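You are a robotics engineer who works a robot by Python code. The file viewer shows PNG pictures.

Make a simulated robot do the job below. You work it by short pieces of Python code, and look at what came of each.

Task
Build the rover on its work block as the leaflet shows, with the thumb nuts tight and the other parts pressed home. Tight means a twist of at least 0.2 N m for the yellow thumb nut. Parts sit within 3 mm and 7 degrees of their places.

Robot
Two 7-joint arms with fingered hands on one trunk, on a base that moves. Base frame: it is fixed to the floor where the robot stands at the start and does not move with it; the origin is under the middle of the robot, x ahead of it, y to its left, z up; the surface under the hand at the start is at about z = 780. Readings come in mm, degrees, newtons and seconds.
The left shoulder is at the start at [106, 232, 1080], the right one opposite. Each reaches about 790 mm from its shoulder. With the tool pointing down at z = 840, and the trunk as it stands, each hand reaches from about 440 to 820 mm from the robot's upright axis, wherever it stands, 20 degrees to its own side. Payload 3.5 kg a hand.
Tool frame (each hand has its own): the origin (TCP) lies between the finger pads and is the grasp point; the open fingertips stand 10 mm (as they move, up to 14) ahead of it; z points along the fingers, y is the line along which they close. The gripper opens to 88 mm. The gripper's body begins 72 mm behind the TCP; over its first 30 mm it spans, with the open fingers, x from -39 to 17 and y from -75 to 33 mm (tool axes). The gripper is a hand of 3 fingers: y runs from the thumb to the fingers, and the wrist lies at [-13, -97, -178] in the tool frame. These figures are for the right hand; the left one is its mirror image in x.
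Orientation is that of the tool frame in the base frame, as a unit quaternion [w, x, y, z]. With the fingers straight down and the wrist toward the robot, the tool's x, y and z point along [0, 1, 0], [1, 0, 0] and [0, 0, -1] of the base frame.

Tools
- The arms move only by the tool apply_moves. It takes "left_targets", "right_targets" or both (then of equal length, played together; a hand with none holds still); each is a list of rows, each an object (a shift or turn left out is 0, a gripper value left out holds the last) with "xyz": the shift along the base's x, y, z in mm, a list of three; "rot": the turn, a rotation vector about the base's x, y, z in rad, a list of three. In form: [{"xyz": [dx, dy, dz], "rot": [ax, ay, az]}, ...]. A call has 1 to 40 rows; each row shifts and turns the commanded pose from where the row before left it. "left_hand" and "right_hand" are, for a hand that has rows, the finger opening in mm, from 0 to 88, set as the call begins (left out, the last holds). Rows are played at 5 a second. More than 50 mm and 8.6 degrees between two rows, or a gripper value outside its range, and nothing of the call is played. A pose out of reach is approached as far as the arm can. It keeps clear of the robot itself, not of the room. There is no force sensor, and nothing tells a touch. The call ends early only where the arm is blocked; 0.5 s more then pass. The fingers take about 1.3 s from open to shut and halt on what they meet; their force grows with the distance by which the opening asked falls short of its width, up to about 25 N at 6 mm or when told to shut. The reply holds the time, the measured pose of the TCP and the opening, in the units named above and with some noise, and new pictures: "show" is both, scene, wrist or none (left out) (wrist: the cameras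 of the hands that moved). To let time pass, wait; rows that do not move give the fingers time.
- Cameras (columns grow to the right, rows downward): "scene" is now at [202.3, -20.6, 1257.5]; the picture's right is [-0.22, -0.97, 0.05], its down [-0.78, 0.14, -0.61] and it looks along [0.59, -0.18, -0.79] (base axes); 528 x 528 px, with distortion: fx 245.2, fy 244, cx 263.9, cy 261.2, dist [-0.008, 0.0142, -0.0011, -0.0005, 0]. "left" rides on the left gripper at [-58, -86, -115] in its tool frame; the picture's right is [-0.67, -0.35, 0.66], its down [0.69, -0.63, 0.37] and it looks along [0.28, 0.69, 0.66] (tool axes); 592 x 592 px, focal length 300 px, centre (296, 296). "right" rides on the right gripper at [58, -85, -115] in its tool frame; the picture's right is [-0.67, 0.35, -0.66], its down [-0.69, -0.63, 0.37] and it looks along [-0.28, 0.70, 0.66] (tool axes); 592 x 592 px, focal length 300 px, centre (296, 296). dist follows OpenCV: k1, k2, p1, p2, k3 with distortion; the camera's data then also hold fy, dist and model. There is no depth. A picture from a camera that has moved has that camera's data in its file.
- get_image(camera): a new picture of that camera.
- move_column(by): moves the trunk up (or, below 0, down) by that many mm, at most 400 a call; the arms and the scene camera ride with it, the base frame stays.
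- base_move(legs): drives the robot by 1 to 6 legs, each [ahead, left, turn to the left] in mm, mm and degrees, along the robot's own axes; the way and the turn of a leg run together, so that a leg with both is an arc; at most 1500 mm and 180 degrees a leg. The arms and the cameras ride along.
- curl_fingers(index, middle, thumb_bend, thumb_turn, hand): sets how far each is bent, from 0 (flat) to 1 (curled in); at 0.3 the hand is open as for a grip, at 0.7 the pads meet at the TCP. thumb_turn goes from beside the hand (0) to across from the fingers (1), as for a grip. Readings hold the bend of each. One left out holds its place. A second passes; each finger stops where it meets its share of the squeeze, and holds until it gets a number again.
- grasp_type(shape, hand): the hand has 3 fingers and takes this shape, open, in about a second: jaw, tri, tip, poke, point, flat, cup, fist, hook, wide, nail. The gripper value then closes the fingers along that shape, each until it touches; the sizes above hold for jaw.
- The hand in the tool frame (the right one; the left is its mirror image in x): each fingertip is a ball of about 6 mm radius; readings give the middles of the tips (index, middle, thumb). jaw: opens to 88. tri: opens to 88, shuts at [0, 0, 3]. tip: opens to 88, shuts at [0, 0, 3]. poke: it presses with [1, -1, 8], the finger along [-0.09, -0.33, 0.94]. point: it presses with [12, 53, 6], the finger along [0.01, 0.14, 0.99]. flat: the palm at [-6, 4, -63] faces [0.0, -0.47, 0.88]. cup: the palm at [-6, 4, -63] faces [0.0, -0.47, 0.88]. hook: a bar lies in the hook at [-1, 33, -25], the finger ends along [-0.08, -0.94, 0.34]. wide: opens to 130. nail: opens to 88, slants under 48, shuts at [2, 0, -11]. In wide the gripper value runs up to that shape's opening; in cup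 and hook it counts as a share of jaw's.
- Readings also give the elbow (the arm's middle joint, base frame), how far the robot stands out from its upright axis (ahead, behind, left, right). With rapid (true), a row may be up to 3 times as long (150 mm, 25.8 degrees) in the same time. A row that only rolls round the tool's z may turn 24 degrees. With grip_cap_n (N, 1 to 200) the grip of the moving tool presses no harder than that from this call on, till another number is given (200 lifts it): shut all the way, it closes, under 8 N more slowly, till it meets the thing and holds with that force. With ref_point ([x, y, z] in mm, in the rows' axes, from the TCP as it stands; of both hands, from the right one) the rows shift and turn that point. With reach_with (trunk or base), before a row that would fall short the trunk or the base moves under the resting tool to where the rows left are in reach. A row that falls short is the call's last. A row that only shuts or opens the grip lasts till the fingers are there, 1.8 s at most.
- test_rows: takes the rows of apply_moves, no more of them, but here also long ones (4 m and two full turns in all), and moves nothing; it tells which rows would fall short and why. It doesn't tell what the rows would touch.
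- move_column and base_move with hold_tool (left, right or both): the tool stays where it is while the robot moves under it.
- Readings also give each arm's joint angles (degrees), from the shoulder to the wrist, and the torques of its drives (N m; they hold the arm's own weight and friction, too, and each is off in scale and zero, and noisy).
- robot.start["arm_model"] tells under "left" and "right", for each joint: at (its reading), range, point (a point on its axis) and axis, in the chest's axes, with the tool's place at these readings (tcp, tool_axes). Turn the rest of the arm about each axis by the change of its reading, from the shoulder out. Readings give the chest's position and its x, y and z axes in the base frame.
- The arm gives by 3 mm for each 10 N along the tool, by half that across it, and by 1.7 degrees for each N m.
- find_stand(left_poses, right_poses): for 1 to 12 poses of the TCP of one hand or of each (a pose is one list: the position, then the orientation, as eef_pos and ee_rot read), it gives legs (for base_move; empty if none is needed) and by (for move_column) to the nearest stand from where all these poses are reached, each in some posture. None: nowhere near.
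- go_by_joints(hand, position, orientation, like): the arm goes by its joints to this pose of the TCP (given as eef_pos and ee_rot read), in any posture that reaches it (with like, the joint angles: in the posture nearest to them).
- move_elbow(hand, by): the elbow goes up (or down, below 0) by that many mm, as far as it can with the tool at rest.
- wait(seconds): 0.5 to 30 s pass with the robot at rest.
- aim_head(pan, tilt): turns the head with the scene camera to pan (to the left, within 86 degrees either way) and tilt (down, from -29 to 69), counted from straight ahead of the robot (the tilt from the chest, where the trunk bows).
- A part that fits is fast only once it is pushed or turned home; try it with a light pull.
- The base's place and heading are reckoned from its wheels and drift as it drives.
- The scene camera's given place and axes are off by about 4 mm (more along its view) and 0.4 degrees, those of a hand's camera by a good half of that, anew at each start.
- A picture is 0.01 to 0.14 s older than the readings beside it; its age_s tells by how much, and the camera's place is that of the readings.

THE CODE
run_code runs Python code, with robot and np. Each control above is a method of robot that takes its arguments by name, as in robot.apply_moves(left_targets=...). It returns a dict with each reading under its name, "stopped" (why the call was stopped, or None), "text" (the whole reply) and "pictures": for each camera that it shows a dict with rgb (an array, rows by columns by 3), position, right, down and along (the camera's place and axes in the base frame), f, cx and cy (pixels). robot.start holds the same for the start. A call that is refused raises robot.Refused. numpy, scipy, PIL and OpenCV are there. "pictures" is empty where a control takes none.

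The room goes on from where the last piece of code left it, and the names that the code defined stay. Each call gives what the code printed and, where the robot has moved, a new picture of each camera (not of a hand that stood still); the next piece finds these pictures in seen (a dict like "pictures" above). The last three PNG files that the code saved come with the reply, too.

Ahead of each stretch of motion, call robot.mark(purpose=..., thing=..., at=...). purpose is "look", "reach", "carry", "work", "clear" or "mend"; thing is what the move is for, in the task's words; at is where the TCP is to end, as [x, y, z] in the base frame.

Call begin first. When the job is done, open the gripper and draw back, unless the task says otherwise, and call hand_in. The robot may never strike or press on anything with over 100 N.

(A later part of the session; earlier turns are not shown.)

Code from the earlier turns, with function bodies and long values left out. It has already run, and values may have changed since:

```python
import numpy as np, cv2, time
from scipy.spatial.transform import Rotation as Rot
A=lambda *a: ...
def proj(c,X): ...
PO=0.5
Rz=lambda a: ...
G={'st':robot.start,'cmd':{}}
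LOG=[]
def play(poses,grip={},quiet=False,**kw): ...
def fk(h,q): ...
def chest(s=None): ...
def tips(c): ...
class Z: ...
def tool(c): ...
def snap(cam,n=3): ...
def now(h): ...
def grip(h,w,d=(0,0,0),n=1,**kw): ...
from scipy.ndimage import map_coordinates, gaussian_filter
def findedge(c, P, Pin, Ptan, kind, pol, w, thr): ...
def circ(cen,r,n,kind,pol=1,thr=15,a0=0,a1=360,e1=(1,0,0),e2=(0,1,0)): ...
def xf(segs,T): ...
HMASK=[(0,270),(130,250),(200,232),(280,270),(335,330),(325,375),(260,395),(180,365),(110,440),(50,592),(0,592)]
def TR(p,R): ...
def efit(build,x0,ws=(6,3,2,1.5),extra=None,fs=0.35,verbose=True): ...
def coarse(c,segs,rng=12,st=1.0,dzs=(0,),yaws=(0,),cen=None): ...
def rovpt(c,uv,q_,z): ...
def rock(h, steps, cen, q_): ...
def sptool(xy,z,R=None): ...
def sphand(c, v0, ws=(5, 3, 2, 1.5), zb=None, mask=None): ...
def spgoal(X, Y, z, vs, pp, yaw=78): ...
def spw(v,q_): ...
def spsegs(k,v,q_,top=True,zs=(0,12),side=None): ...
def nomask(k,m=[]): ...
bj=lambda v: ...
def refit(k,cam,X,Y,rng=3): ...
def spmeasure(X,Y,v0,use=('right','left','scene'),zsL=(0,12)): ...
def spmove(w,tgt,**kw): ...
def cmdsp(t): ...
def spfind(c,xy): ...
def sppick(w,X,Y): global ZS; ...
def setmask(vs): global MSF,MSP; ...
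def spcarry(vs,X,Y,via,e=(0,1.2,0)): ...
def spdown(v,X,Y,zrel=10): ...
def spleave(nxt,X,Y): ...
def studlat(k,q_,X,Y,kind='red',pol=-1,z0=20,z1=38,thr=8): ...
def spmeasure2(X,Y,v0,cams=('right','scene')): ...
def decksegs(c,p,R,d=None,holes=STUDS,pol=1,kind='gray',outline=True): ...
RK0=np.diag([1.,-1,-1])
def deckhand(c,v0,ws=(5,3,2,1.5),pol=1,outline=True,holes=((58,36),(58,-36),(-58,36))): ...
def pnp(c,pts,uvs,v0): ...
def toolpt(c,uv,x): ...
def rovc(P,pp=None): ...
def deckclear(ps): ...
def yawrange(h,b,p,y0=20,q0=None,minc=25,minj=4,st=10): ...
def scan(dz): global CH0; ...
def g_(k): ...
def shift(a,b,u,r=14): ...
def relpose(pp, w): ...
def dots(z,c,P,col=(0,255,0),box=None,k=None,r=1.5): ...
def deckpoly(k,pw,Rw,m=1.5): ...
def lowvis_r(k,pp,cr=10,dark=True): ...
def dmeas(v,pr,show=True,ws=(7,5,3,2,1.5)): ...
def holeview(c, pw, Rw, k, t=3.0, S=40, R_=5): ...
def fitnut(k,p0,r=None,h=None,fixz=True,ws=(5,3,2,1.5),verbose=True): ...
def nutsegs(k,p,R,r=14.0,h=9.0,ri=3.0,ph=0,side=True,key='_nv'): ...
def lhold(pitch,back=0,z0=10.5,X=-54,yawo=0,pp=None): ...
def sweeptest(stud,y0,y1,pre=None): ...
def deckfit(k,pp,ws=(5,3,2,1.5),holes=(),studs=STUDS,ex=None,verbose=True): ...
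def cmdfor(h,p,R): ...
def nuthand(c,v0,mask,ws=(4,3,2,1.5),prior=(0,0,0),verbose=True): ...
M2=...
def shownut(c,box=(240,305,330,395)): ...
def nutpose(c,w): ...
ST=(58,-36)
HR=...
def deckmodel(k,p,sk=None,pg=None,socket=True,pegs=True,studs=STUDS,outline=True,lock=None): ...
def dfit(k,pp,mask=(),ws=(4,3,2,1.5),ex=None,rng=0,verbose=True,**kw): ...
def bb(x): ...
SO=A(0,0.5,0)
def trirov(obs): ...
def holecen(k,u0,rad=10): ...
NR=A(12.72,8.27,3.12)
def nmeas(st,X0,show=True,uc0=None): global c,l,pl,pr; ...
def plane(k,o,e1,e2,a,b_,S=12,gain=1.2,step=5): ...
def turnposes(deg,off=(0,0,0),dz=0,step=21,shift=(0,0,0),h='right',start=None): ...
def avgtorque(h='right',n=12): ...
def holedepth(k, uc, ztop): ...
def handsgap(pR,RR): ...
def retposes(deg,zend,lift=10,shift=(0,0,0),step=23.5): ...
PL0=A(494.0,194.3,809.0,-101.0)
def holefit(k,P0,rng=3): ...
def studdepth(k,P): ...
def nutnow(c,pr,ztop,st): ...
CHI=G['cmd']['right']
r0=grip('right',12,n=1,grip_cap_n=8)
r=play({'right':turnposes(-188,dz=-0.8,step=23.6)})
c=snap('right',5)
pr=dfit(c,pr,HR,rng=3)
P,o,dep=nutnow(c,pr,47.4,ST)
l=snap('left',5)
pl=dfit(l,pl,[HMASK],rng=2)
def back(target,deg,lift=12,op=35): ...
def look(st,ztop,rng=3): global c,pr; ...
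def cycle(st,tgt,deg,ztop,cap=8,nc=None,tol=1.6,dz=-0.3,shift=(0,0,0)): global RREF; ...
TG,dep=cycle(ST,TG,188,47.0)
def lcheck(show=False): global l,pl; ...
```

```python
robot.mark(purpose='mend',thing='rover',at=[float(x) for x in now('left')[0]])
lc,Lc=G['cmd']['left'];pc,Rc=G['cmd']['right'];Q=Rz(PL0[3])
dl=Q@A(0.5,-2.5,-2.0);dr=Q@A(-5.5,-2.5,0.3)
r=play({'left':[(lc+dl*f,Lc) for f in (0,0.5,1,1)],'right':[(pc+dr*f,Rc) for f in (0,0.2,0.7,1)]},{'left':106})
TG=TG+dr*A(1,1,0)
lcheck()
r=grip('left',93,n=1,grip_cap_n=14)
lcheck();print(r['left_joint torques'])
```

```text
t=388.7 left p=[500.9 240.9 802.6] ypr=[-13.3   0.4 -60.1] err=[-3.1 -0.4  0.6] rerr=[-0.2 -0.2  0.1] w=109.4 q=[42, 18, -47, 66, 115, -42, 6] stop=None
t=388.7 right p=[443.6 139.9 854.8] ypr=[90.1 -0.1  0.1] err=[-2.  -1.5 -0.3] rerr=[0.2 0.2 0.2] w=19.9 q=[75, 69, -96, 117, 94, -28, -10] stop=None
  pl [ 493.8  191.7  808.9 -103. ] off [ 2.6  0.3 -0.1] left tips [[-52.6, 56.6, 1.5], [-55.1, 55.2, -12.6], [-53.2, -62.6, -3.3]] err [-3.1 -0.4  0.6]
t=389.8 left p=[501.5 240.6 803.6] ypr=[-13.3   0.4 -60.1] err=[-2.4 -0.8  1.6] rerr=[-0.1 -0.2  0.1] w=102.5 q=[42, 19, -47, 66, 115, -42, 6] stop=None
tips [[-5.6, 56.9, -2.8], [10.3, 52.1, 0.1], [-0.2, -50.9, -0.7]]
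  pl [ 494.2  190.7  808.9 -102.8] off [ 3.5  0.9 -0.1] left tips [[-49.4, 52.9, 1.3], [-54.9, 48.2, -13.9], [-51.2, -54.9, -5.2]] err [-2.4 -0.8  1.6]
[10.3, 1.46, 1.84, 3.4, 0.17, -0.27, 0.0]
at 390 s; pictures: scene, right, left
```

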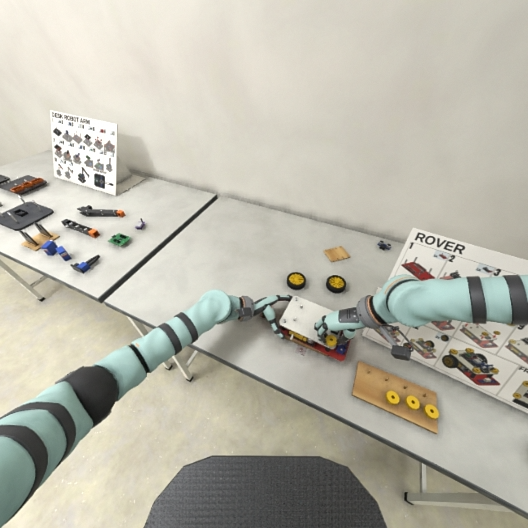

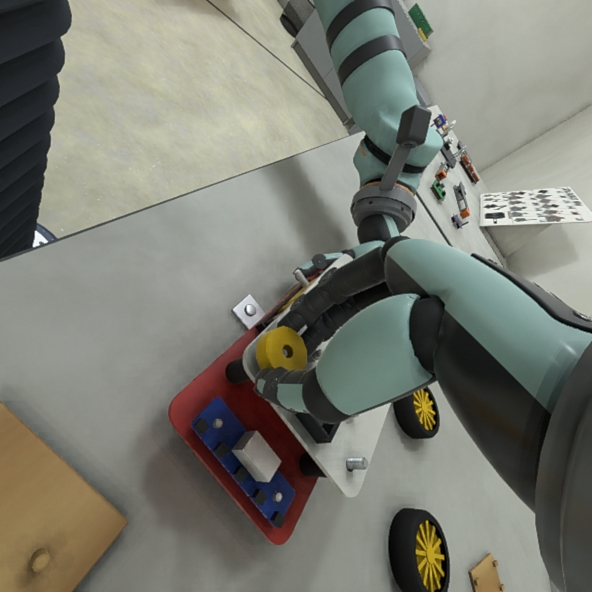

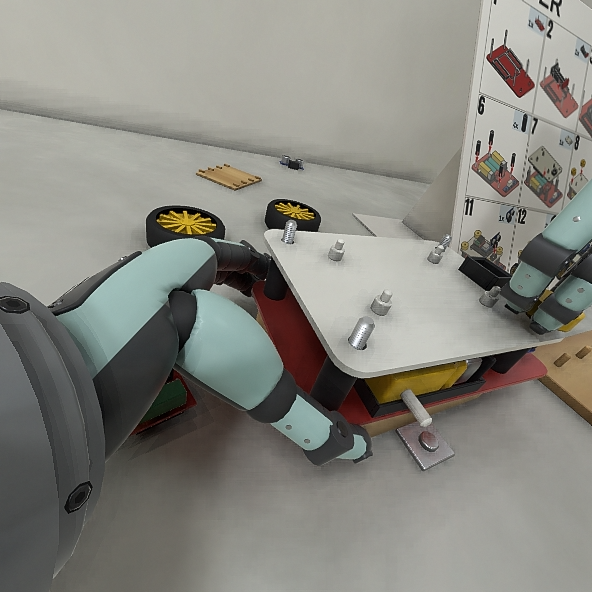

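```python
robot.mark(purpose='work',thing='yellow thumb nut',at=[float(x) for x in TG])
pr=pr+A(-1.5,4,0,-1.8)
TG,dep=cycle(ST,TG+A(0,0,-0.3),188,46.5);lcheck()
if dep>1.3:
    TG,dep=cycle(ST,TG+A(0,0,-0.2),188,46.0);lcheck()
Z(c,(235,300,335,400),9,1.2).save('a.png')
```

```text
t=392.8 right p=[446.  140.7 853.9] ypr=[-82.1  -0.   -0.3] err=[ 0.3 -0.7 -1. ] rerr=[-0.3  0.2 -0. ] w=33.3 q=[80, 36, -90, 103, 130, -138, -125] stop=None
  pr [ 491.2  187.9  810.4 -102.2] nut in tool [-3.9  1.2 -3.1] depth (np.float64(2.43), 100) tq [-0.02, -0.17, -0.01]
t=393.4 right p=[441.  139.2 855.1] ypr=[-82.1  -0.2  -0. ] err=[-1.  -0.1  0.3] rerr=[-0.1 -0.  -0. ] w=33.3 q=[80, 37, -91, 104, 130, -138, -124] stop=None
  pr [ 490.8  188.9  811.2 -102.2] nut in tool [ 1.3 -0.6 -2.5] depth (np.float64(2.69), 69) tq [0.08, -0.15, 0.01]
t=397.0 right p=[441.3 138.2 854.2] ypr=[89.8  0.1 -0. ] err=[-0.8 -1.1 -0.3] rerr=[ 0.3 -0.  -0.1] w=19.7 q=[76, 70, -97, 117, 92, -27, -9] stop=None
  pr [ 488.1  186.1  811.5 -103.1] nut in tool [ 1.6  1.1 -3.1] depth (np.float64(1.98), 90) tq [0.53, -0.09, 0.01]
  pl [ 492.3  190.1  808.9 -103.5] off [ 4.4 -0.8 -0.1] left tips [[-51.2, 53.4, 0.3], [-54.6, 48.0, -14.7], [-50.3, -54.1, -5.5]] err [-2.5 -0.5  0.9]
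t=400.0 right p=[440.8 139.  854.3] ypr=[-81.8  -0.1  -0.1] err=[-1.2 -0.3 -0.3] rerr=[-0.2  0.1  0.2] w=32.7 q=[81, 37, -92, 104, 129, -136, -126] stop=None
  pr [ 488.3  187.6  810.6 -103.2] nut in tool [-2.  -0.8 -2.3] depth (np.float64(1.99), 98) tq [-0.08, -0.16, 0.01]
t=400.7 right p=[439.4 138.6 855.1] ypr=[-82.   -0.1  -0. ] err=[-0.6 -0.9  0.5] rerr=[-0.2 -0.   0.1] w=32.7 q=[81, 37, -92, 104, 129, -135, -125] stop=None
  pr [ 488.6  186.8  811.  -103.3] nut in tool [-0.3 -0.2 -1.9] depth (np.float64(2.12), 76) tq [0.08, -0.24, -0.01]
t=404.9 right p=[440.8 137.7 855. ] ypr=[90.1 -0.2  0. ] err=[ 0.8 -1.9  0.7] rerr=[0.1 0.1 0.2] w=19.4 q=[77, 70, -99, 118, 92, -26, -9] stop=None
  pr [ 488.3  184.3  812.  -104.2] nut in tool [ 1.9  0.8 -2.2] depth (np.float64(1.48), 103) tq [0.35, 0.4, 0.05]
  pl [ 490.6  188.   807.3 -104.8] off [ 6.9 -2.1 -1.7] left tips [[-52.1, 51.8, 3.3], [-56.7, 45.5, -14.0], [-52.3, -57.3, -4.7]] err [-2.9 -0.3  0.6]
at 405 s; pictures: scene, right, left, a.png
```

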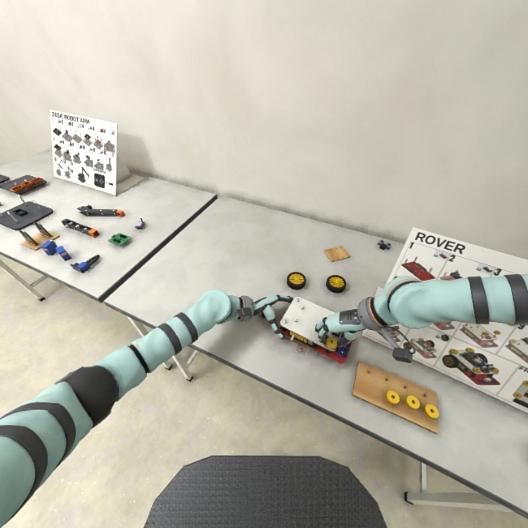

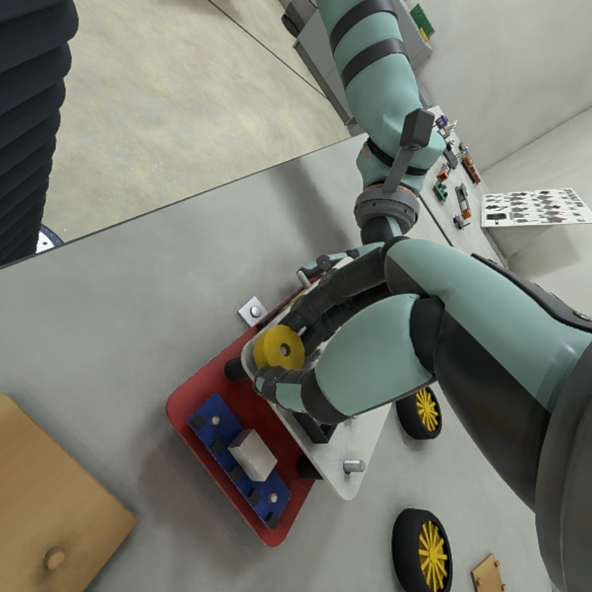

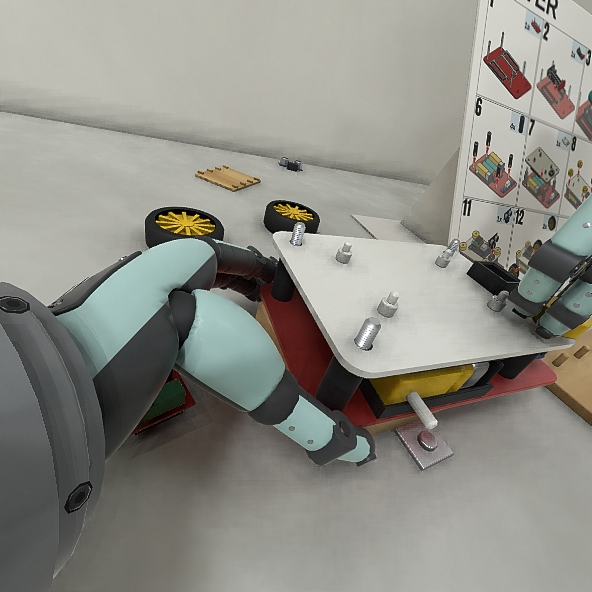

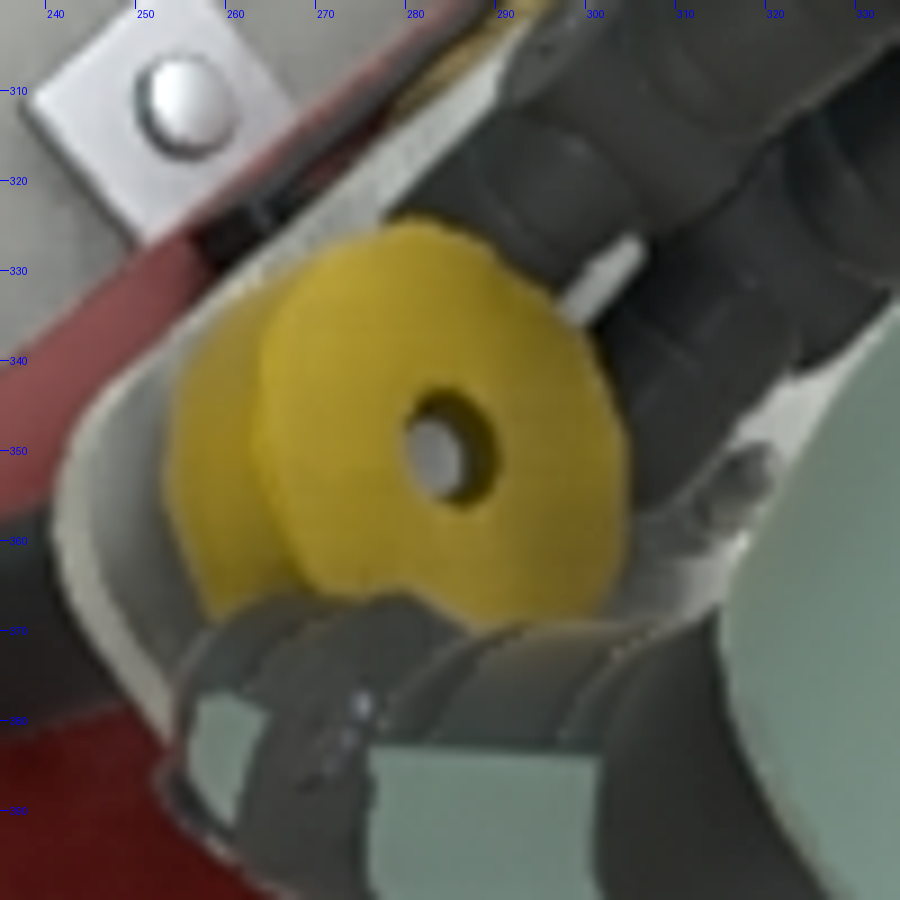

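```python
PR0=A(491.0,191.5,811.8,-100.5)
def phase(c,P):
    k=nomask(c,M2);best_=[]
    for ph in np.arange(0,30,1.5):
        S=nutsegs(k,P,tool(c)[1]@RK0,NR[0],NR[1],NR[2],ph,side=False)[:-1];S=[s_ for s_ in S if s_[5]<1e8];E=[]
        for s_ in S:
            e,n,ok=findedge(k,s_[0],s_[1],s_[2],s_[3],s_[4],2,s_[5]);E+=list(((proj(k,s_[0])-e)*n).sum(1)[ok])
        E=A(E);best_.append((np.mean(np.minimum(np.abs(E-np.median(E)),0.8)),ph))
    return min(best_)[1]
def stroke(st,deg,ztop,home=0.8,dz=-0.3,step=23.6):
    # turn clockwise, and carry the stud back toward its first place on the way
    d=(rovc((*st,0),PR0)-rovc((*st,0),pr))*A(1,1,0)*home;n=np.ceil(deg/step);L=np.linalg.norm(d)
    if L>0.8*n: d*=0.8*n/L
    try: r=play({'right':turnposes(-deg,dz=dz,step=step,shift=d)})
    except robot.Refused as e:
        print('refused',e);d=d*0.5;r=play({'right':turnposes(-deg,dz=dz,step=step,shift=d)})
    o,dep=look(st,ztop,rng=5);return d,dep
TG=TG+A(0,0,-0.8)
back(TG,188);o,dep=look(ST,45.5)
```

```text
t=408.0 right p=[437.6 137.4 855.4] ypr=[-81.7  -0.1  -0.3] err=[-2.3 -2.1  1.5] rerr=[-0.2  0.3  0.4] w=34.8 q=[81, 37, -92, 104, 129, -135, -126] stop=None
  pr [ 486.   184.6  811.9 -104. ] nut in tool [-2.  -0.1 -2. ] depth (np.float64(1.55), 104) tq [-0.03, -0.2, 0.01]
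at 408 s; pictures: scene, right
```

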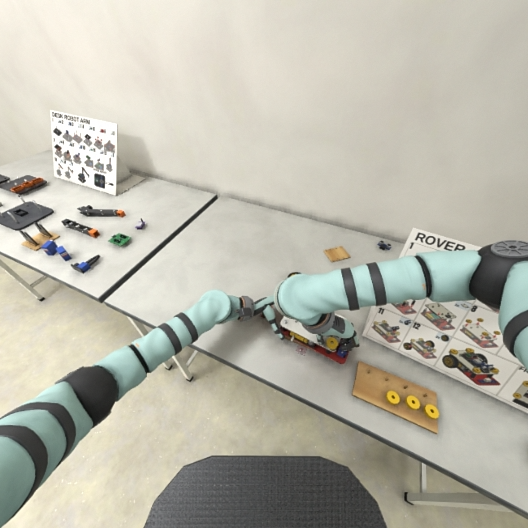

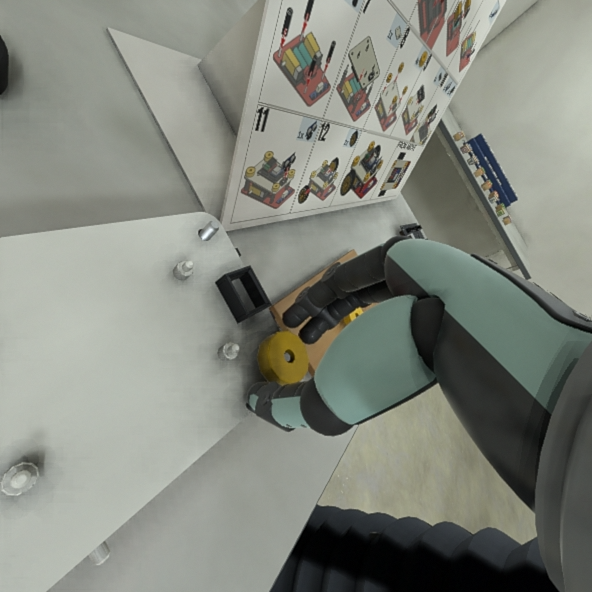

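```python
RREF=play({'right':[G['cmd']['right']]},{'right':12},grip_cap_n=13);o,dep=look(ST,45.5)
P,_,_=nutnow(c,pr,45.5,ST);ph0=phase(c,P);print('phase',ph0)
d,dep=stroke(ST,188,45.0);TG=TG+d
P,_,_=nutnow(c,pr,45.0,ST);print('phase',phase(c,P));lcheck()
print(G['st']['right_joint torques'],G['st']['left_joint torques'],G['st']['right_fingertips'])
Z(c,(235,300,335,400),9,1.2).save('a.png')
```

```text
t=409.3 right p=[439.7 138.6 854. ] ypr=[-81.9  -0.1  -0.2] err=[-0.3 -1.   0.2] rerr=[-0.2  0.1  0.2] w=21.8 q=[81, 37, -92, 104, 129, -135, -125] stop=None
  pr [ 487.7  184.7  810.7 -104.2] nut in tool [-2.4  0.7 -2.1] depth (np.float64(1.49), 89) tq [0.51, -0.24, -0.02]
phase 9.0
t=411.5 right p=[443.4 140.8 855. ] ypr=[90.2 -0.1  0. ] err=[-1.8 -1.7  1.5] rerr=[0.2 0.  0.3] w=20.6 q=[81, 69, -104, 117, 94, -23, -10] stop=None
  pr [ 491.6  182.7  812.5 -103. ] nut in tool [ -1.3 -10.7  -2.5] depth (np.float64(-0.82), 6) tq [-0.43, 1.17, -0.1]
phase 16.5
  pl [ 496.4  187.   808.4 -103.5] off [ 6.7  3.8 -0.6] left tips [[-54.6, 50.7, 4.1], [-58.9, 43.8, -13.9], [-55.5, -58.0, -5.2]] err [-0.5  1.3  1.9]
[13.87, 3.58, 6.18, -0.43, -0.43, 1.17, -0.1] [10.02, 0.49, 0.81, 3.81, 0.01, -0.57, 0.03] [[4.8, 15.5, 2.7], [-8.8, 15.0, 2.3], [2.6, -15.9, 2.5]]
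at 411 s; pictures: scene, right, a.png
```

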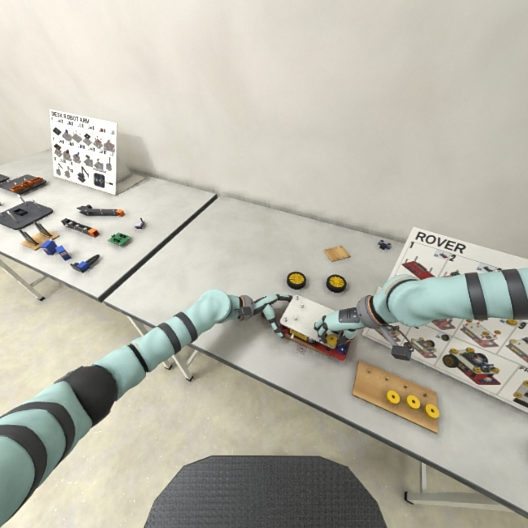

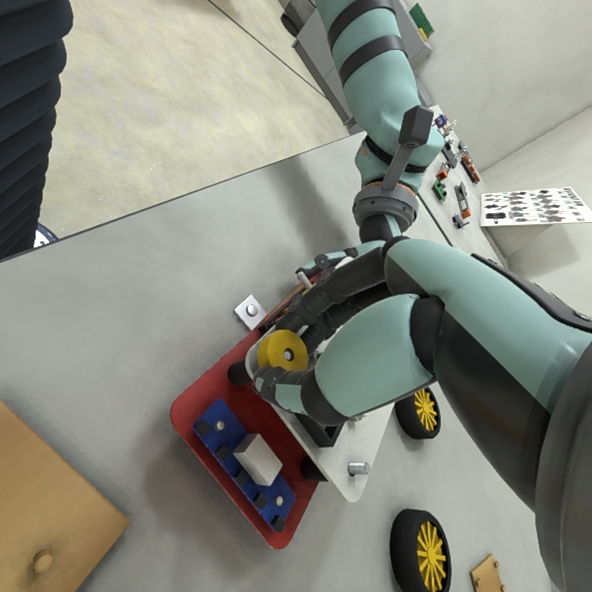

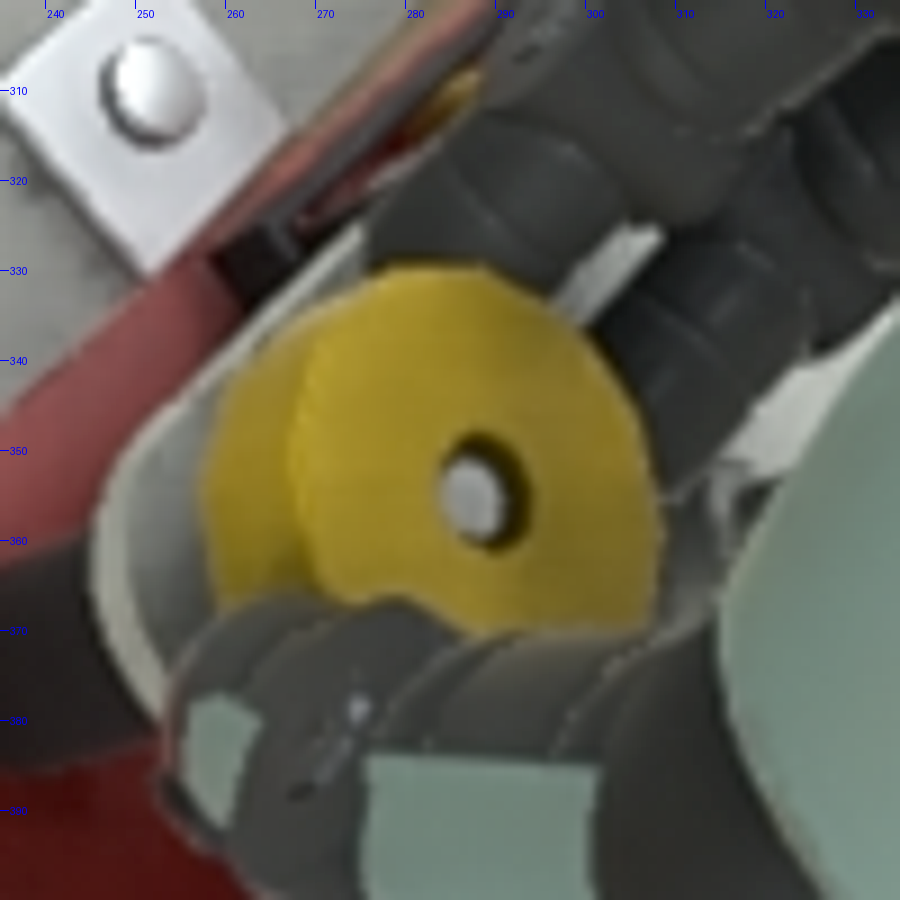

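```python
def gfeat(h,r):
    q=A(r[h+'_joint angles']);p,R,pts,axs=fk(h,q);cp,cR=chest(r);g=cR.T@A(0,0,-1.);B=[]
    for i in range(6):
        a,b_=axs[i],axs[i+1];n=np.cross(a,b_);n/=np.linalg.norm(n);B.append([a,n,np.cross(a,n)])
    B.append(list(R.T))
    return [np.r_[[axs[j]@np.cross(e,g) for i in range(j,7) for e in B[i]],1.0] for j in range(7)]
GM={}
def fitgrav(h):
    L=[r for r in LOG if h+'_joint torques' in r and 'chest axes' in r];F=[gfeat(h,r) for r in L];T=np.array([r[h+'_joint torques'] for r in L]);W=[];sd=[]
    Q=np.array([r[h+'_joint angles'] for r in L]);dup=np.array([(np.abs(Q-q).max(1)<4).sum() for q in Q])
    for j in range(7):
        X_=np.array([f[j] for f in F]);w=1/np.sqrt(dup)
        for it in range(15):
            b_=np.linalg.solve((X_*w[:,None]).T@X_+1e-4*np.eye(X_.shape[1]),(X_*w[:,None]).T@T[:,j]);e=T[:,j]-X_@b_;s_=1.48*np.median(np.abs(e));w=1/np.sqrt(dup)/(1+(e/(1.5*s_))**2)
        W.append(b_);sd.append(s_)
    GM[h]=(W,A(sd));print(h,len(L),np.round(sd,3))
fitgrav('right');fitgrav('left')
def wrench(h,r,off=(0,0,2),mxy=0.04,show=True):
    W,sd=GM[h];f=gfeat(h,r);e=A(r[h+'_joint torques'])-A([f[j]@W[j] for j in range(7)])
    q=A(r[h+'_joint angles']);p,R,pts,axs=fk(h,q);cp,cR=chest(r);pc=p+R@A(off)
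    J=np.c_[np.cross(axs,pc-pts)/1000,axs]@np.kron(np.eye(2),R)    # wrench in tool axes
    Aa=np.vstack([J/sd[:,None],np.diag([0,0,0,1/mxy,1/mxy,0])]);x=np.linalg.lstsq(Aa,np.r_[e/sd,np.zeros(6)],rcond=None)[0]
    cov=np.linalg.inv(Aa.T@Aa)
    if show: print(r['t'],'F tool',x[:3].round(1),'twist',round(x[5],3),'+-',round(np.sqrt(cov[5,5]),3),'res',((e-J@x)/sd).round(1))
    return x
for r_ in LOG[-24:]: wrench('right',r_)
```

```text
right 236 [0.55 0.37 0.15 0.24 0.08 0.06 0.03]
left 236 [0.48 0.39 0.25 0.3  0.07 0.07 0.05]
371.3 F tool [-0.   0.1 -0.4] twist 0.03 +- 0.036 res [ 0.7  0.4 -0.3  0.7 -0.4  0.3 -0. ]
372.4 F tool [ 0.4 -0.3  1. ] twist -0.012 +- 0.036 res [-0.1 -0.6  0.1 -0.8  0.4 -0.2  0. ]
373.1 F tool [ 0.1 -0.6  0.4] twist -0.015 +- 0.036 res [-0.8 -0.5  0.2 -0.1  0.2 -0.4  0.2]
374.2 F tool [ 0.1 -0.4  0.5] twist 0.012 +- 0.036 res [-0.1 -0.5  0.  -0.3  0.2 -0.3  0.1]
375.9 F tool [ 0.1 -0.   0. ] twist 0.004 +- 0.036 res [ 0.1  0.2  0.  -0.2  0.   0.1 -0.1]
376.8 F tool [ 0.1 -0.4  0.6] twist 0.004 +- 0.036 res [ 0.7 -0.  -0.6  1.9 -0.7  0.1  0.3]
377.9 F tool [-0.3  3.1 -1.4] twist 0.011 +- 0.036 res [ 0.3 -1.7 -0.4  0.   0.3 -0.7  0.4]
380.0 F tool [ 2.7 -1.4  0.7] twist -0.049 +- 0.044 res [-1.5  0.1  0.4 -0.5  0.8 -0.1 -0.2]
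383.1 F tool [-0.  -0.2  0.3] twist 0.057 +- 0.036 res [ 0.6  1.  -0.2  0.9 -0.5  0.5 -0.1]
384.4 F tool [-0.1  2.2 -0.4] twist -0.008 +- 0.036 res [-0.2 -0.2  0.2 -0.8  0.3 -0.1 -0.1]
386.6 F tool [ 0.   0.2 -0.5] twist 0.048 +- 0.044 res [ 1.3  0.5 -0.8  0.2  0.   0.5 -0.2]
388.7 F tool [-2.   2.7  1.4] twist 0.047 +- 0.044 res [ 0.5  0.5 -0.5  0.2 -0.1  0.4 -0.1]
389.8 F tool [-1.9  2.1  0.8] twist -0.007 +- 0.044 res [ 0.8  0.3 -0.5 -1.   1.8  0.4 -0.7]
392.8 F tool [-0.1 -0.5  0.4] twist 0.015 +- 0.036 res [ 0.6 -0.1 -0.4  0.8 -0.3  0.1  0.1]
393.4 F tool [-0.5  0.3 -0.1] twist 0.053 +- 0.036 res [ 1.2  0.5 -0.4  0.5 -0.4  0.5 -0.1]
394.9 F tool [ 0.   1.9 -1. ] twist -0.022 +- 0.036 res [-0.2 -0.5 -0.1  0.2  0.1 -0.3  0.2]
397.0 F tool [ 3.1 -3.1 -1.2] twist -0.043 +- 0.044 res [-0.7 -0.1  0.3 -1.6  2.6 -0.  -0.8]
400.0 F tool [ 0.2 -0.4  1. ] twist 0.038 +- 0.036 res [ 1.5  0.2 -0.6  0.7 -0.4  0.4 -0. ]
400.7 F tool [-0.5  0.3 -0.8] twist 0.015 +- 0.036 res [ 0.6  0.1 -0.3  0.6 -0.3  0.2  0.1]
402.7 F tool [-0.5  1.5 -0. ] twist -0.049 +- 0.036 res [-1.1  0.2  0.5 -0.9  0.3 -0.1 -0.2]
404.9 F tool [ 1.8 -0.9 -1.8] twist 0.025 +- 0.044 res [-0.4  0.8 -0.4 -0.3  0.8  0.6 -0.5]
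408.0 F tool [ 0.  -0.1 -0.2] twist 0.04 +- 0.036 res [ 0.7  0.9 -0.2  0.6 -0.4  0.5 -0.2]
409.3 F tool [-2.3  2.3 -2.1] twist 0.039 +- 0.036 res [-0.4 -0.2  0.1 -0.2  0.1 -0.2  0. ]
411.5 F tool [-5.4  5.4  3.4] twist 0.09 +- 0.044 res [ 1.1  2.1 -1.8  1.1 -1.1  1.8 -0.3]
at 411 s; pictures: none, as the robot has not moved
```

```python
def holefit(k,P0,rng=5):
    k=nomask(k);S=lambda w:[circ((w[0],w[1],P0[2]),3.15,20,'yel',-1,20)]
    d,a,s_=coarse(k,S(P0),rng,0.5);S=lambda w:[circ((w[0],w[1],P0[2]),3.15,20,'yel',-1,8)]
    w=efit(lambda w:[(k,S(w))],P0[:2]+d[:2],ws=(2,1.5),verbose=False)
    return A(w[0],w[1],P0[2])
def nutnow(c,pr,ztop,st,near=True):
    p,R=tool(c);P0=rovc(A(*st,ztop)+SO,pr)
    if near: P0[:2]=p[:2]
    P=holefit(c,P0);return P,R.T@(P-p),studdepth(c,P)
P,o,dep=nutnow(c,pr,45.0,ST);print(o,dep,'phase',phase(c,P))
pn,Rn=now('right');pc,Rc=G['cmd']['right']
# return to where the nut really is, with the mean free-air offset between command and reading
TG=P*A(1,1,0)+A(0,0,TG[2]-0.3)+A(0.6,1.3,0);print(TG,pc)
back(TG,188);o,dep=look(ST,45.0)
```

```text
[-1.08  0.05 -2.48] (np.float64(1.02), 135) phase 0.0
[445.08 142.14 853.53] [445.16 142.52 853.53]
t=414.5 right p=[443.6 140.1 853.1] ypr=[-82.   -0.1  -0.3] err=[-1.5 -2.1 -0.5] rerr=[-0.2  0.2  0. ] w=34.5 q=[82, 36, -93, 103, 128, -134, -127] stop=None
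  pr [ 489.7  183.9  809.2 -103.3] nut in tool [-3.6  2.1 -1.1] depth (np.float64(1.1), 113) tq [-0.07, -0.16, -0.01]
at 415 s; pictures: scene, right
```

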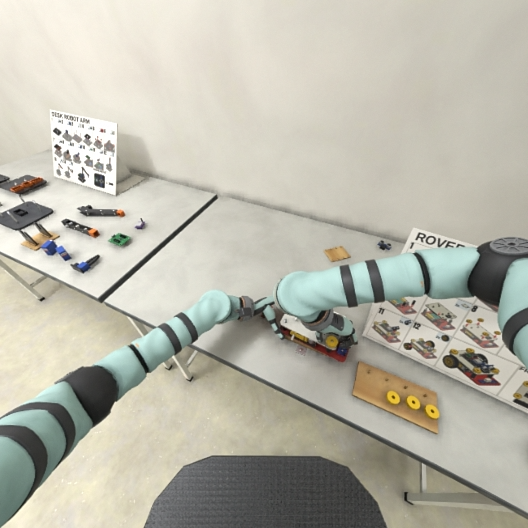

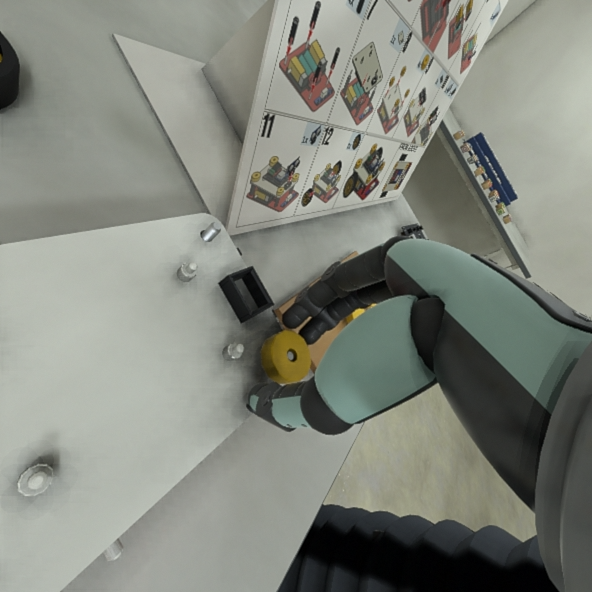

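```python
def dfit6(k,pp,mask):
    k=nomask(k,mask);k.pop('_dcam',None);deckmodel(k,pp)
    def b(w):
        S=deckmodel(k,A(0,0,0,0));R=Rz(w[3])@Rot.from_euler('YX',w[4:6],degrees=True).as_matrix();return [(k,xf(S,TR(w[:3],R)))]
    return efit(b,np.r_[pp,0,0],ws=(3,2,1.5))
l=snap('left',5);pl=dfit(l,pl,[HMASK],rng=3)
dfit6(c,pr,HR);dfit6(l,pl,[HMASK]);lcheck(True)
wrench('left',G['st'],mxy=0.5)
s=snap('scene',5);Z(s,(250,275,375,385),8,1.1).save('a.png')
```

```text
fit [ 494.2   188.52  809.02 -103.95] n 68 / 98 med 0.08 sd [0.04 0.1  0.05 0.05]
fit [ 489.9   185.62  809.18 -103.36   -0.38   -0.35] n 57 / 98 med 0.04 sd [0.05 0.1  0.09 0.07 0.14 0.17]
fit [ 494.1   188.74  809.15 -103.9     0.08   -0.06] n 68 / 98 med 0.07 sd [0.19 0.33 0.19 0.09 0.11 0.13]
  pl [ 494.2  188.5  809.  -103.9] off [5.6 1.3 0. ] left tips [[-51.9, 52.9, 1.5], [-56.1, 45.1, -15.1], [-52.0, -58.1, -4.4]] err [-1.8 -0.2  1.5]
414.5 F tool [ 1.1 -0.6  2. ] twist 0.078 +- 0.172 res [-0.2 -0.6  0.7 -0.4 -0.1 -0.3  0.1]
at 415 s; pictures: b.png, a.png
```

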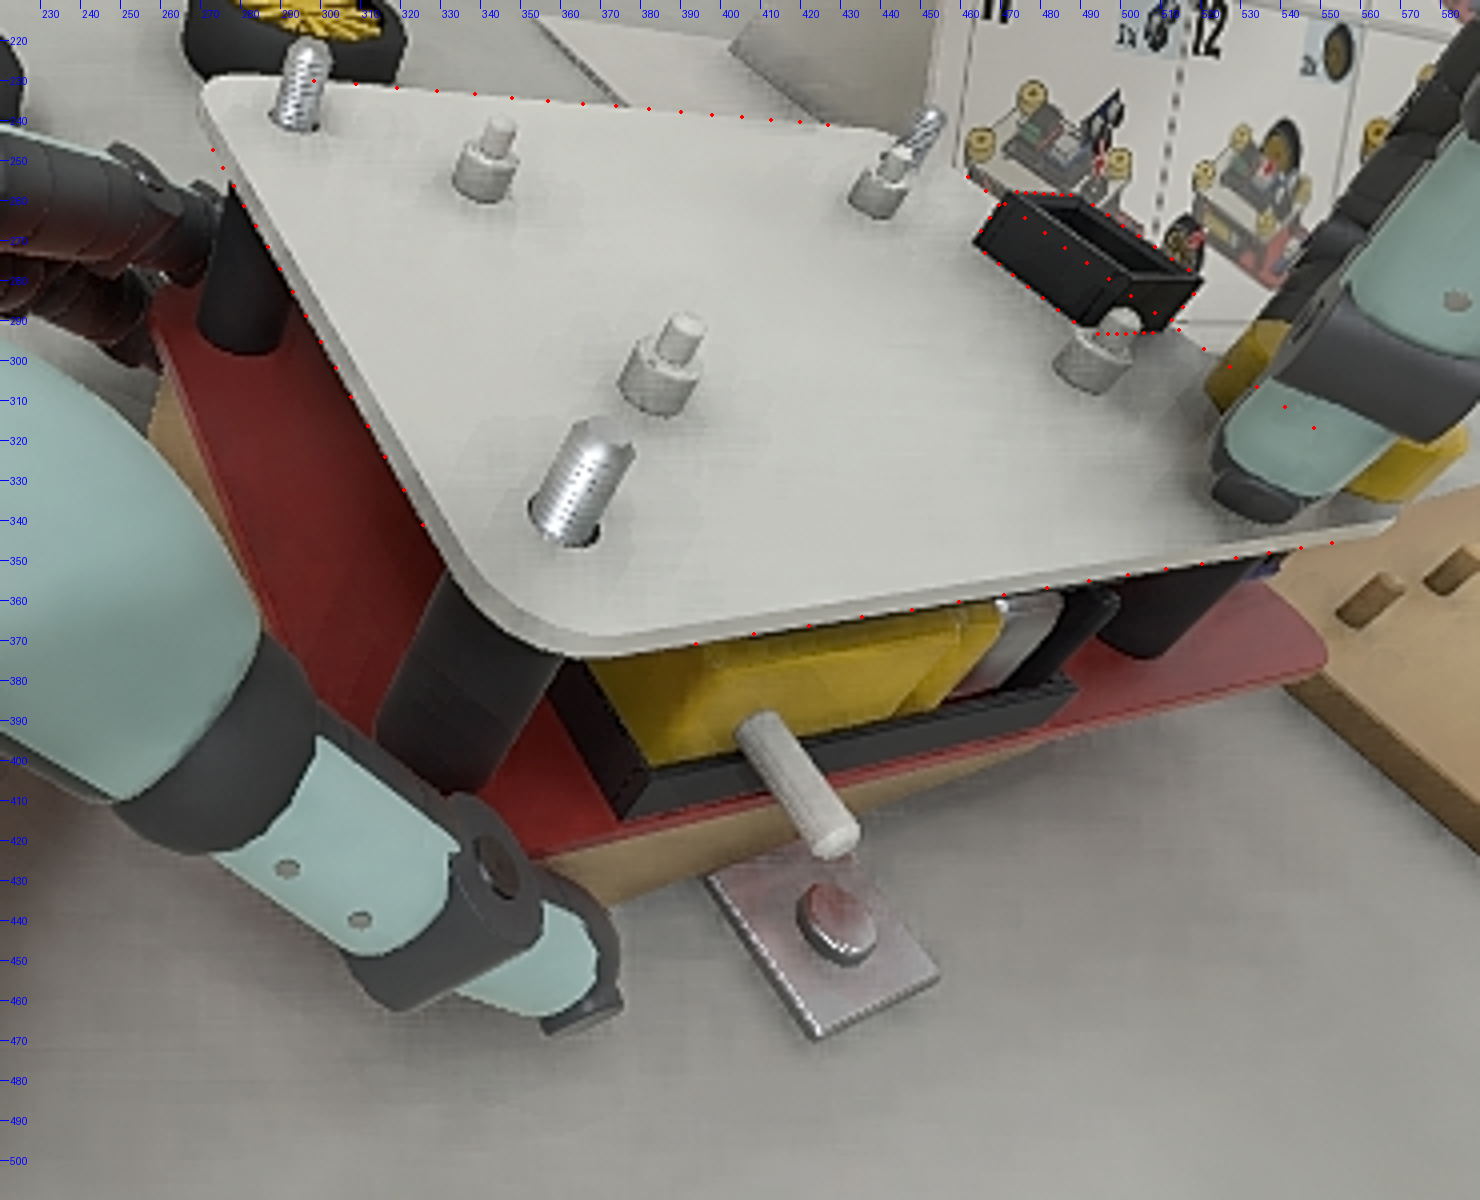

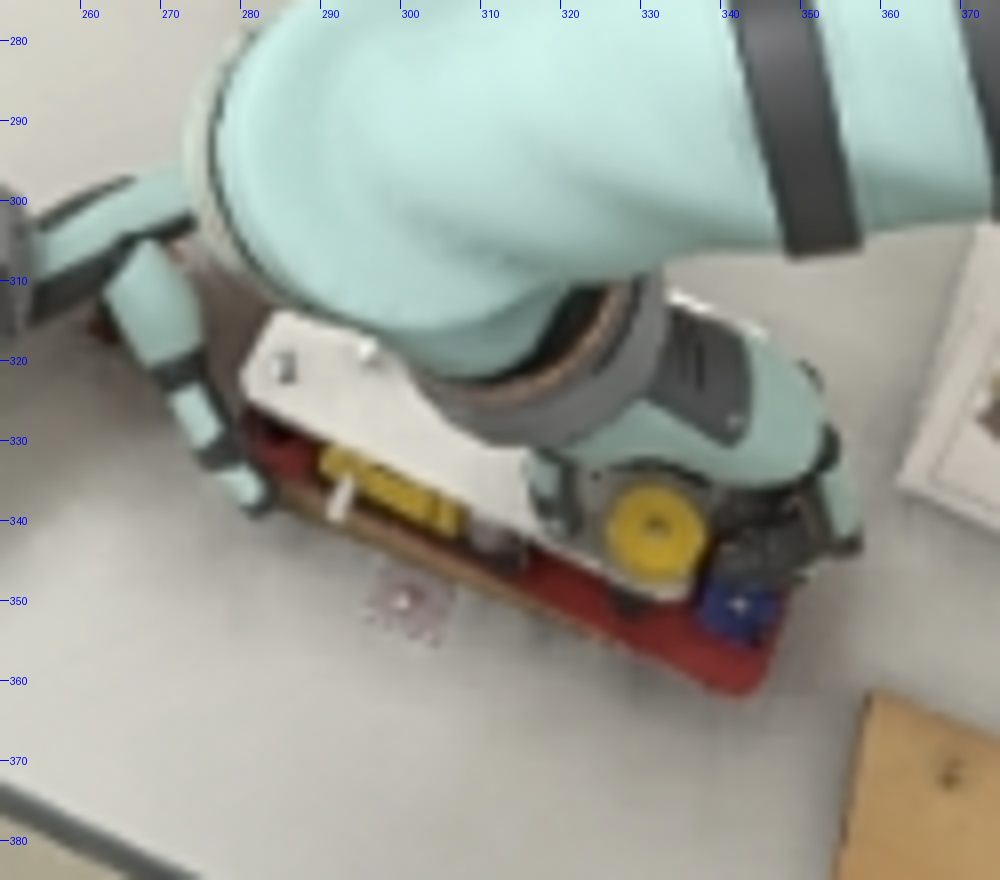

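```python
pc,Rc=G['cmd']['right'];d=Rc@A(o[0]+0.8,o[1]-0.2,0.6)
play({'right':[(pc+d,Rc)]})
RREF=play({'right':[G['cmd']['right']]},{'right':12},grip_cap_n=16);wrench('right',RREF);o,dep=look(ST,45.0)
P,_,_=nutnow(c,pr,45.0,ST);print('phase',phase(c,P))
def tstep(deg,st,ztop=44.8,step=20):
    r=play({'right':turnposes(-deg,step=step)});x=wrench('right',r);o,dep=look(st,ztop,rng=4);P,_,_=nutnow(c,pr,ztop,st);print('  phase',phase(c,P),r['right_fingertips']);return x
x=tstep(40,ST)
Z(c,(235,300,335,400),9,1.2).save('a.png')
```

```text
t=415.2 right p=[441.5 140.  855. ] ypr=[-82.1  -0.2  -0.2] err=[-1.1  0.2  2.1] rerr=[-0.1  0.1 -0.1] w=34.5 q=[82, 37, -93, 104, 128, -134, -126] stop=None
t=416.3 right p=[441.6 140.4 855. ] ypr=[-82.2  -0.2  -0.2] err=[-1.   0.6  2.1] rerr=[-0.1  0.1 -0.1] w=22.0 q=[82, 37, -93, 104, 128, -134, -126] stop=None
416.3 F tool [-0.9  1.6 -0.3] twist -0.016 +- 0.036 res [ 0.1  0.1  0.1 -0.7  0.2  0.1 -0.2]
  pr [ 490.4  186.9  811.6 -103.1] nut in tool [-0.9  1.5 -1.6] depth (np.float64(1.02), 101) tq [0.21, -0.31, -0.05]
phase 15.0
t=417.2 right p=[440.2 137.7 854.1] ypr=[-122.1    0.1   -0.1] err=[-2.4 -2.2  1.1] rerr=[-0.3  0.3  0. ] w=19.4 q=[84, 37, -94, 92, 143, -122, -110] stop=None
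417.2 F tool [-0.4  0.6 -2.1] twist -0.04 +- 0.035 res [-2.2 -0.3  0.8 -0.7  0.3 -0.5  0.1]
  pr [ 488.4  185.2  810.9 -103.7] nut in tool [-2.   1.1 -1.6] depth (np.float64(1.06), 66) tq [0.4, -0.29, -0.04]
  phase 22.5 [[5.5, 15.1, 3.6], [-8.6, 15.8, 3.4], [-1.0, -15.8, 2.1]]
at 417 s; pictures: scene, right, a.png
```

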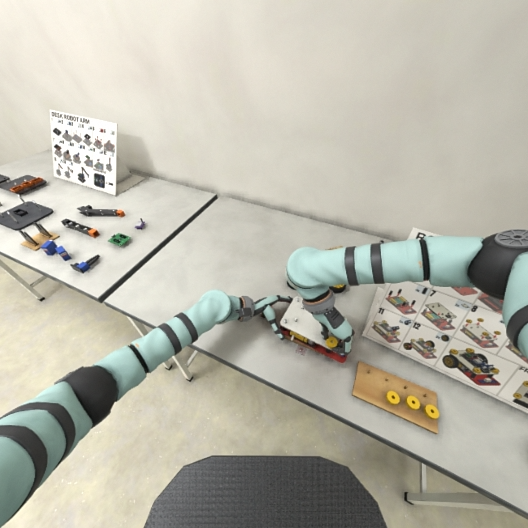

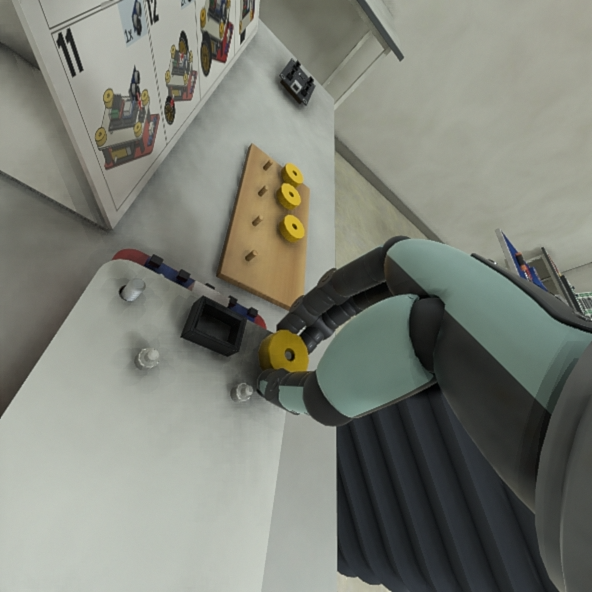

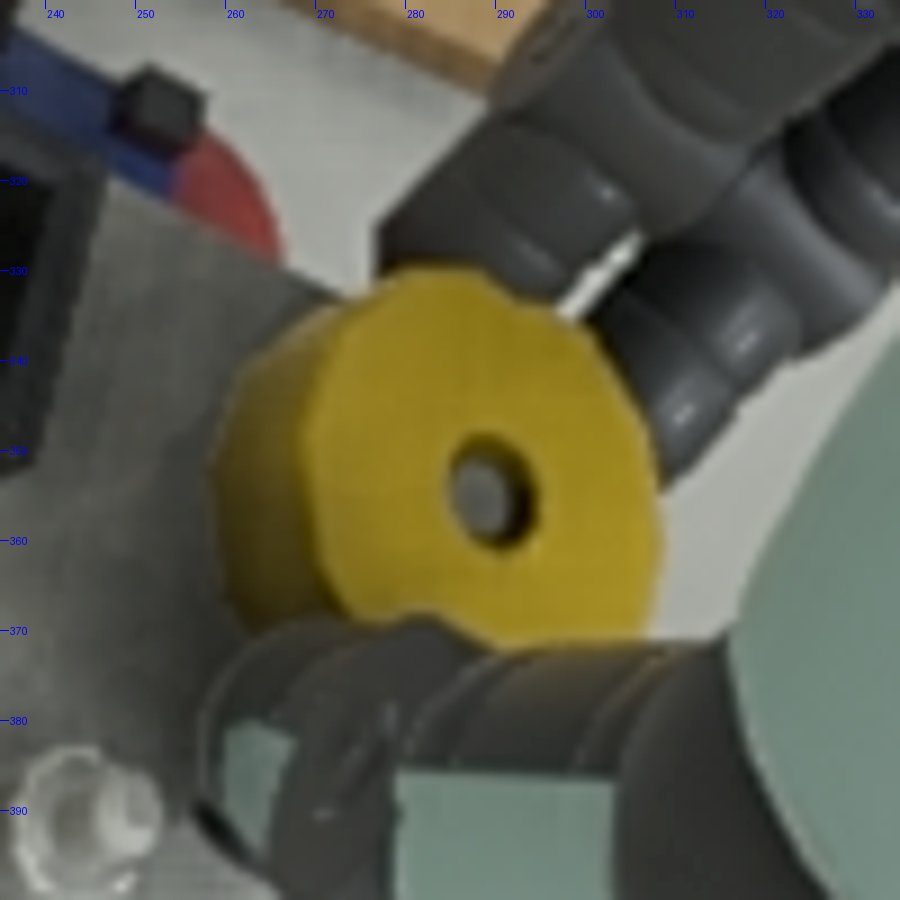

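```python
for dg in (48,48,48):
    x=tstep(dg,ST,step=24)
    if x[5]>0.28: break
Z(c,(235,300,335,400),9,1.2).save('a.png');lcheck()
```

```text
t=418.1 right p=[441.  138.2 853.7] ypr=[-169.9   -0.2    0.1] err=[-1.6 -1.7  0.8] rerr=[-0.1  0.1  0.1] w=19.4 q=[80, 45, -91, 88, 150, -102, -92] stop=None
418.1 F tool [-1.7 -2.9 -0.4] twist 0.027 +- 0.036 res [-2.   0.7  1.   1.3 -0.7  0.   0.2]
  pr [ 489.5  186.2  811.2 -103.5] nut in tool [-1.7  1.1 -2.3] depth (np.float64(0.8), 166) tq [0.1, 0.2, -0.07]
  phase 18.0 [[5.5, 15.1, 3.6], [-8.6, 15.8, 3.4], [-1.3, -15.0, 2.0]]
t=419.4 right p=[438.6 136.8 854.1] ypr=[142.4   0.1   0.1] err=[-4.  -3.   1.2] rerr=[0.1 0.4 0.4] w=18.5 q=[74, 59, -88, 98, 142, -69, -71] stop=None
419.4 F tool [-0.7  0.9 -1.2] twist 0.025 +- 0.037 res [-0.5  0.3  0.3  0.8 -0.5  0.1  0.1]
  pr [ 487.5  184.4  811.9 -103.3] nut in tool [-0.8  0.7 -2.5] depth (np.float64(0.64), 236) tq [0.64, 0.29, 0.0]
  phase 7.5 [[6.2, 15.2, 3.7], [-8.6, 15.8, 3.4], [0.9, -14.8, 1.8]]
t=420.3 right p=[439.5 138.5 854.1] ypr=[94.1 -0.   0.3] err=[-3.1 -1.4  1.2] rerr=[0.2 0.3 0.1] w=18.5 q=[80, 69, -102, 116, 103, -25, -21] stop=None
420.3 F tool [-2.5  3.   2.2] twist 0.113 +- 0.043 res [ 0.5  1.1 -0.8  1.  -1.   0.8 -0. ]
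  pr [ 488.5  185.6  811.7 -103.5] nut in tool [-0.2  0.3 -2.4] depth (np.float64(0.43), 129) tq [-0.11, 0.84, 0.0]
  phase 19.5 [[6.2, 15.2, 3.7], [-8.6, 15.8, 3.4], [1.7, -14.3, 1.5]]
  pl [ 493.6  188.   808.9 -103.9] off [ 6.3  0.8 -0.1] left tips [[-50.8, 53.0, 1.5], [-56.3, 45.9, -15.0], [-51.5, -57.8, -5.5]] err [-1.6 -0.7  1.4]
at 420 s; pictures: scene, right, a.png
```

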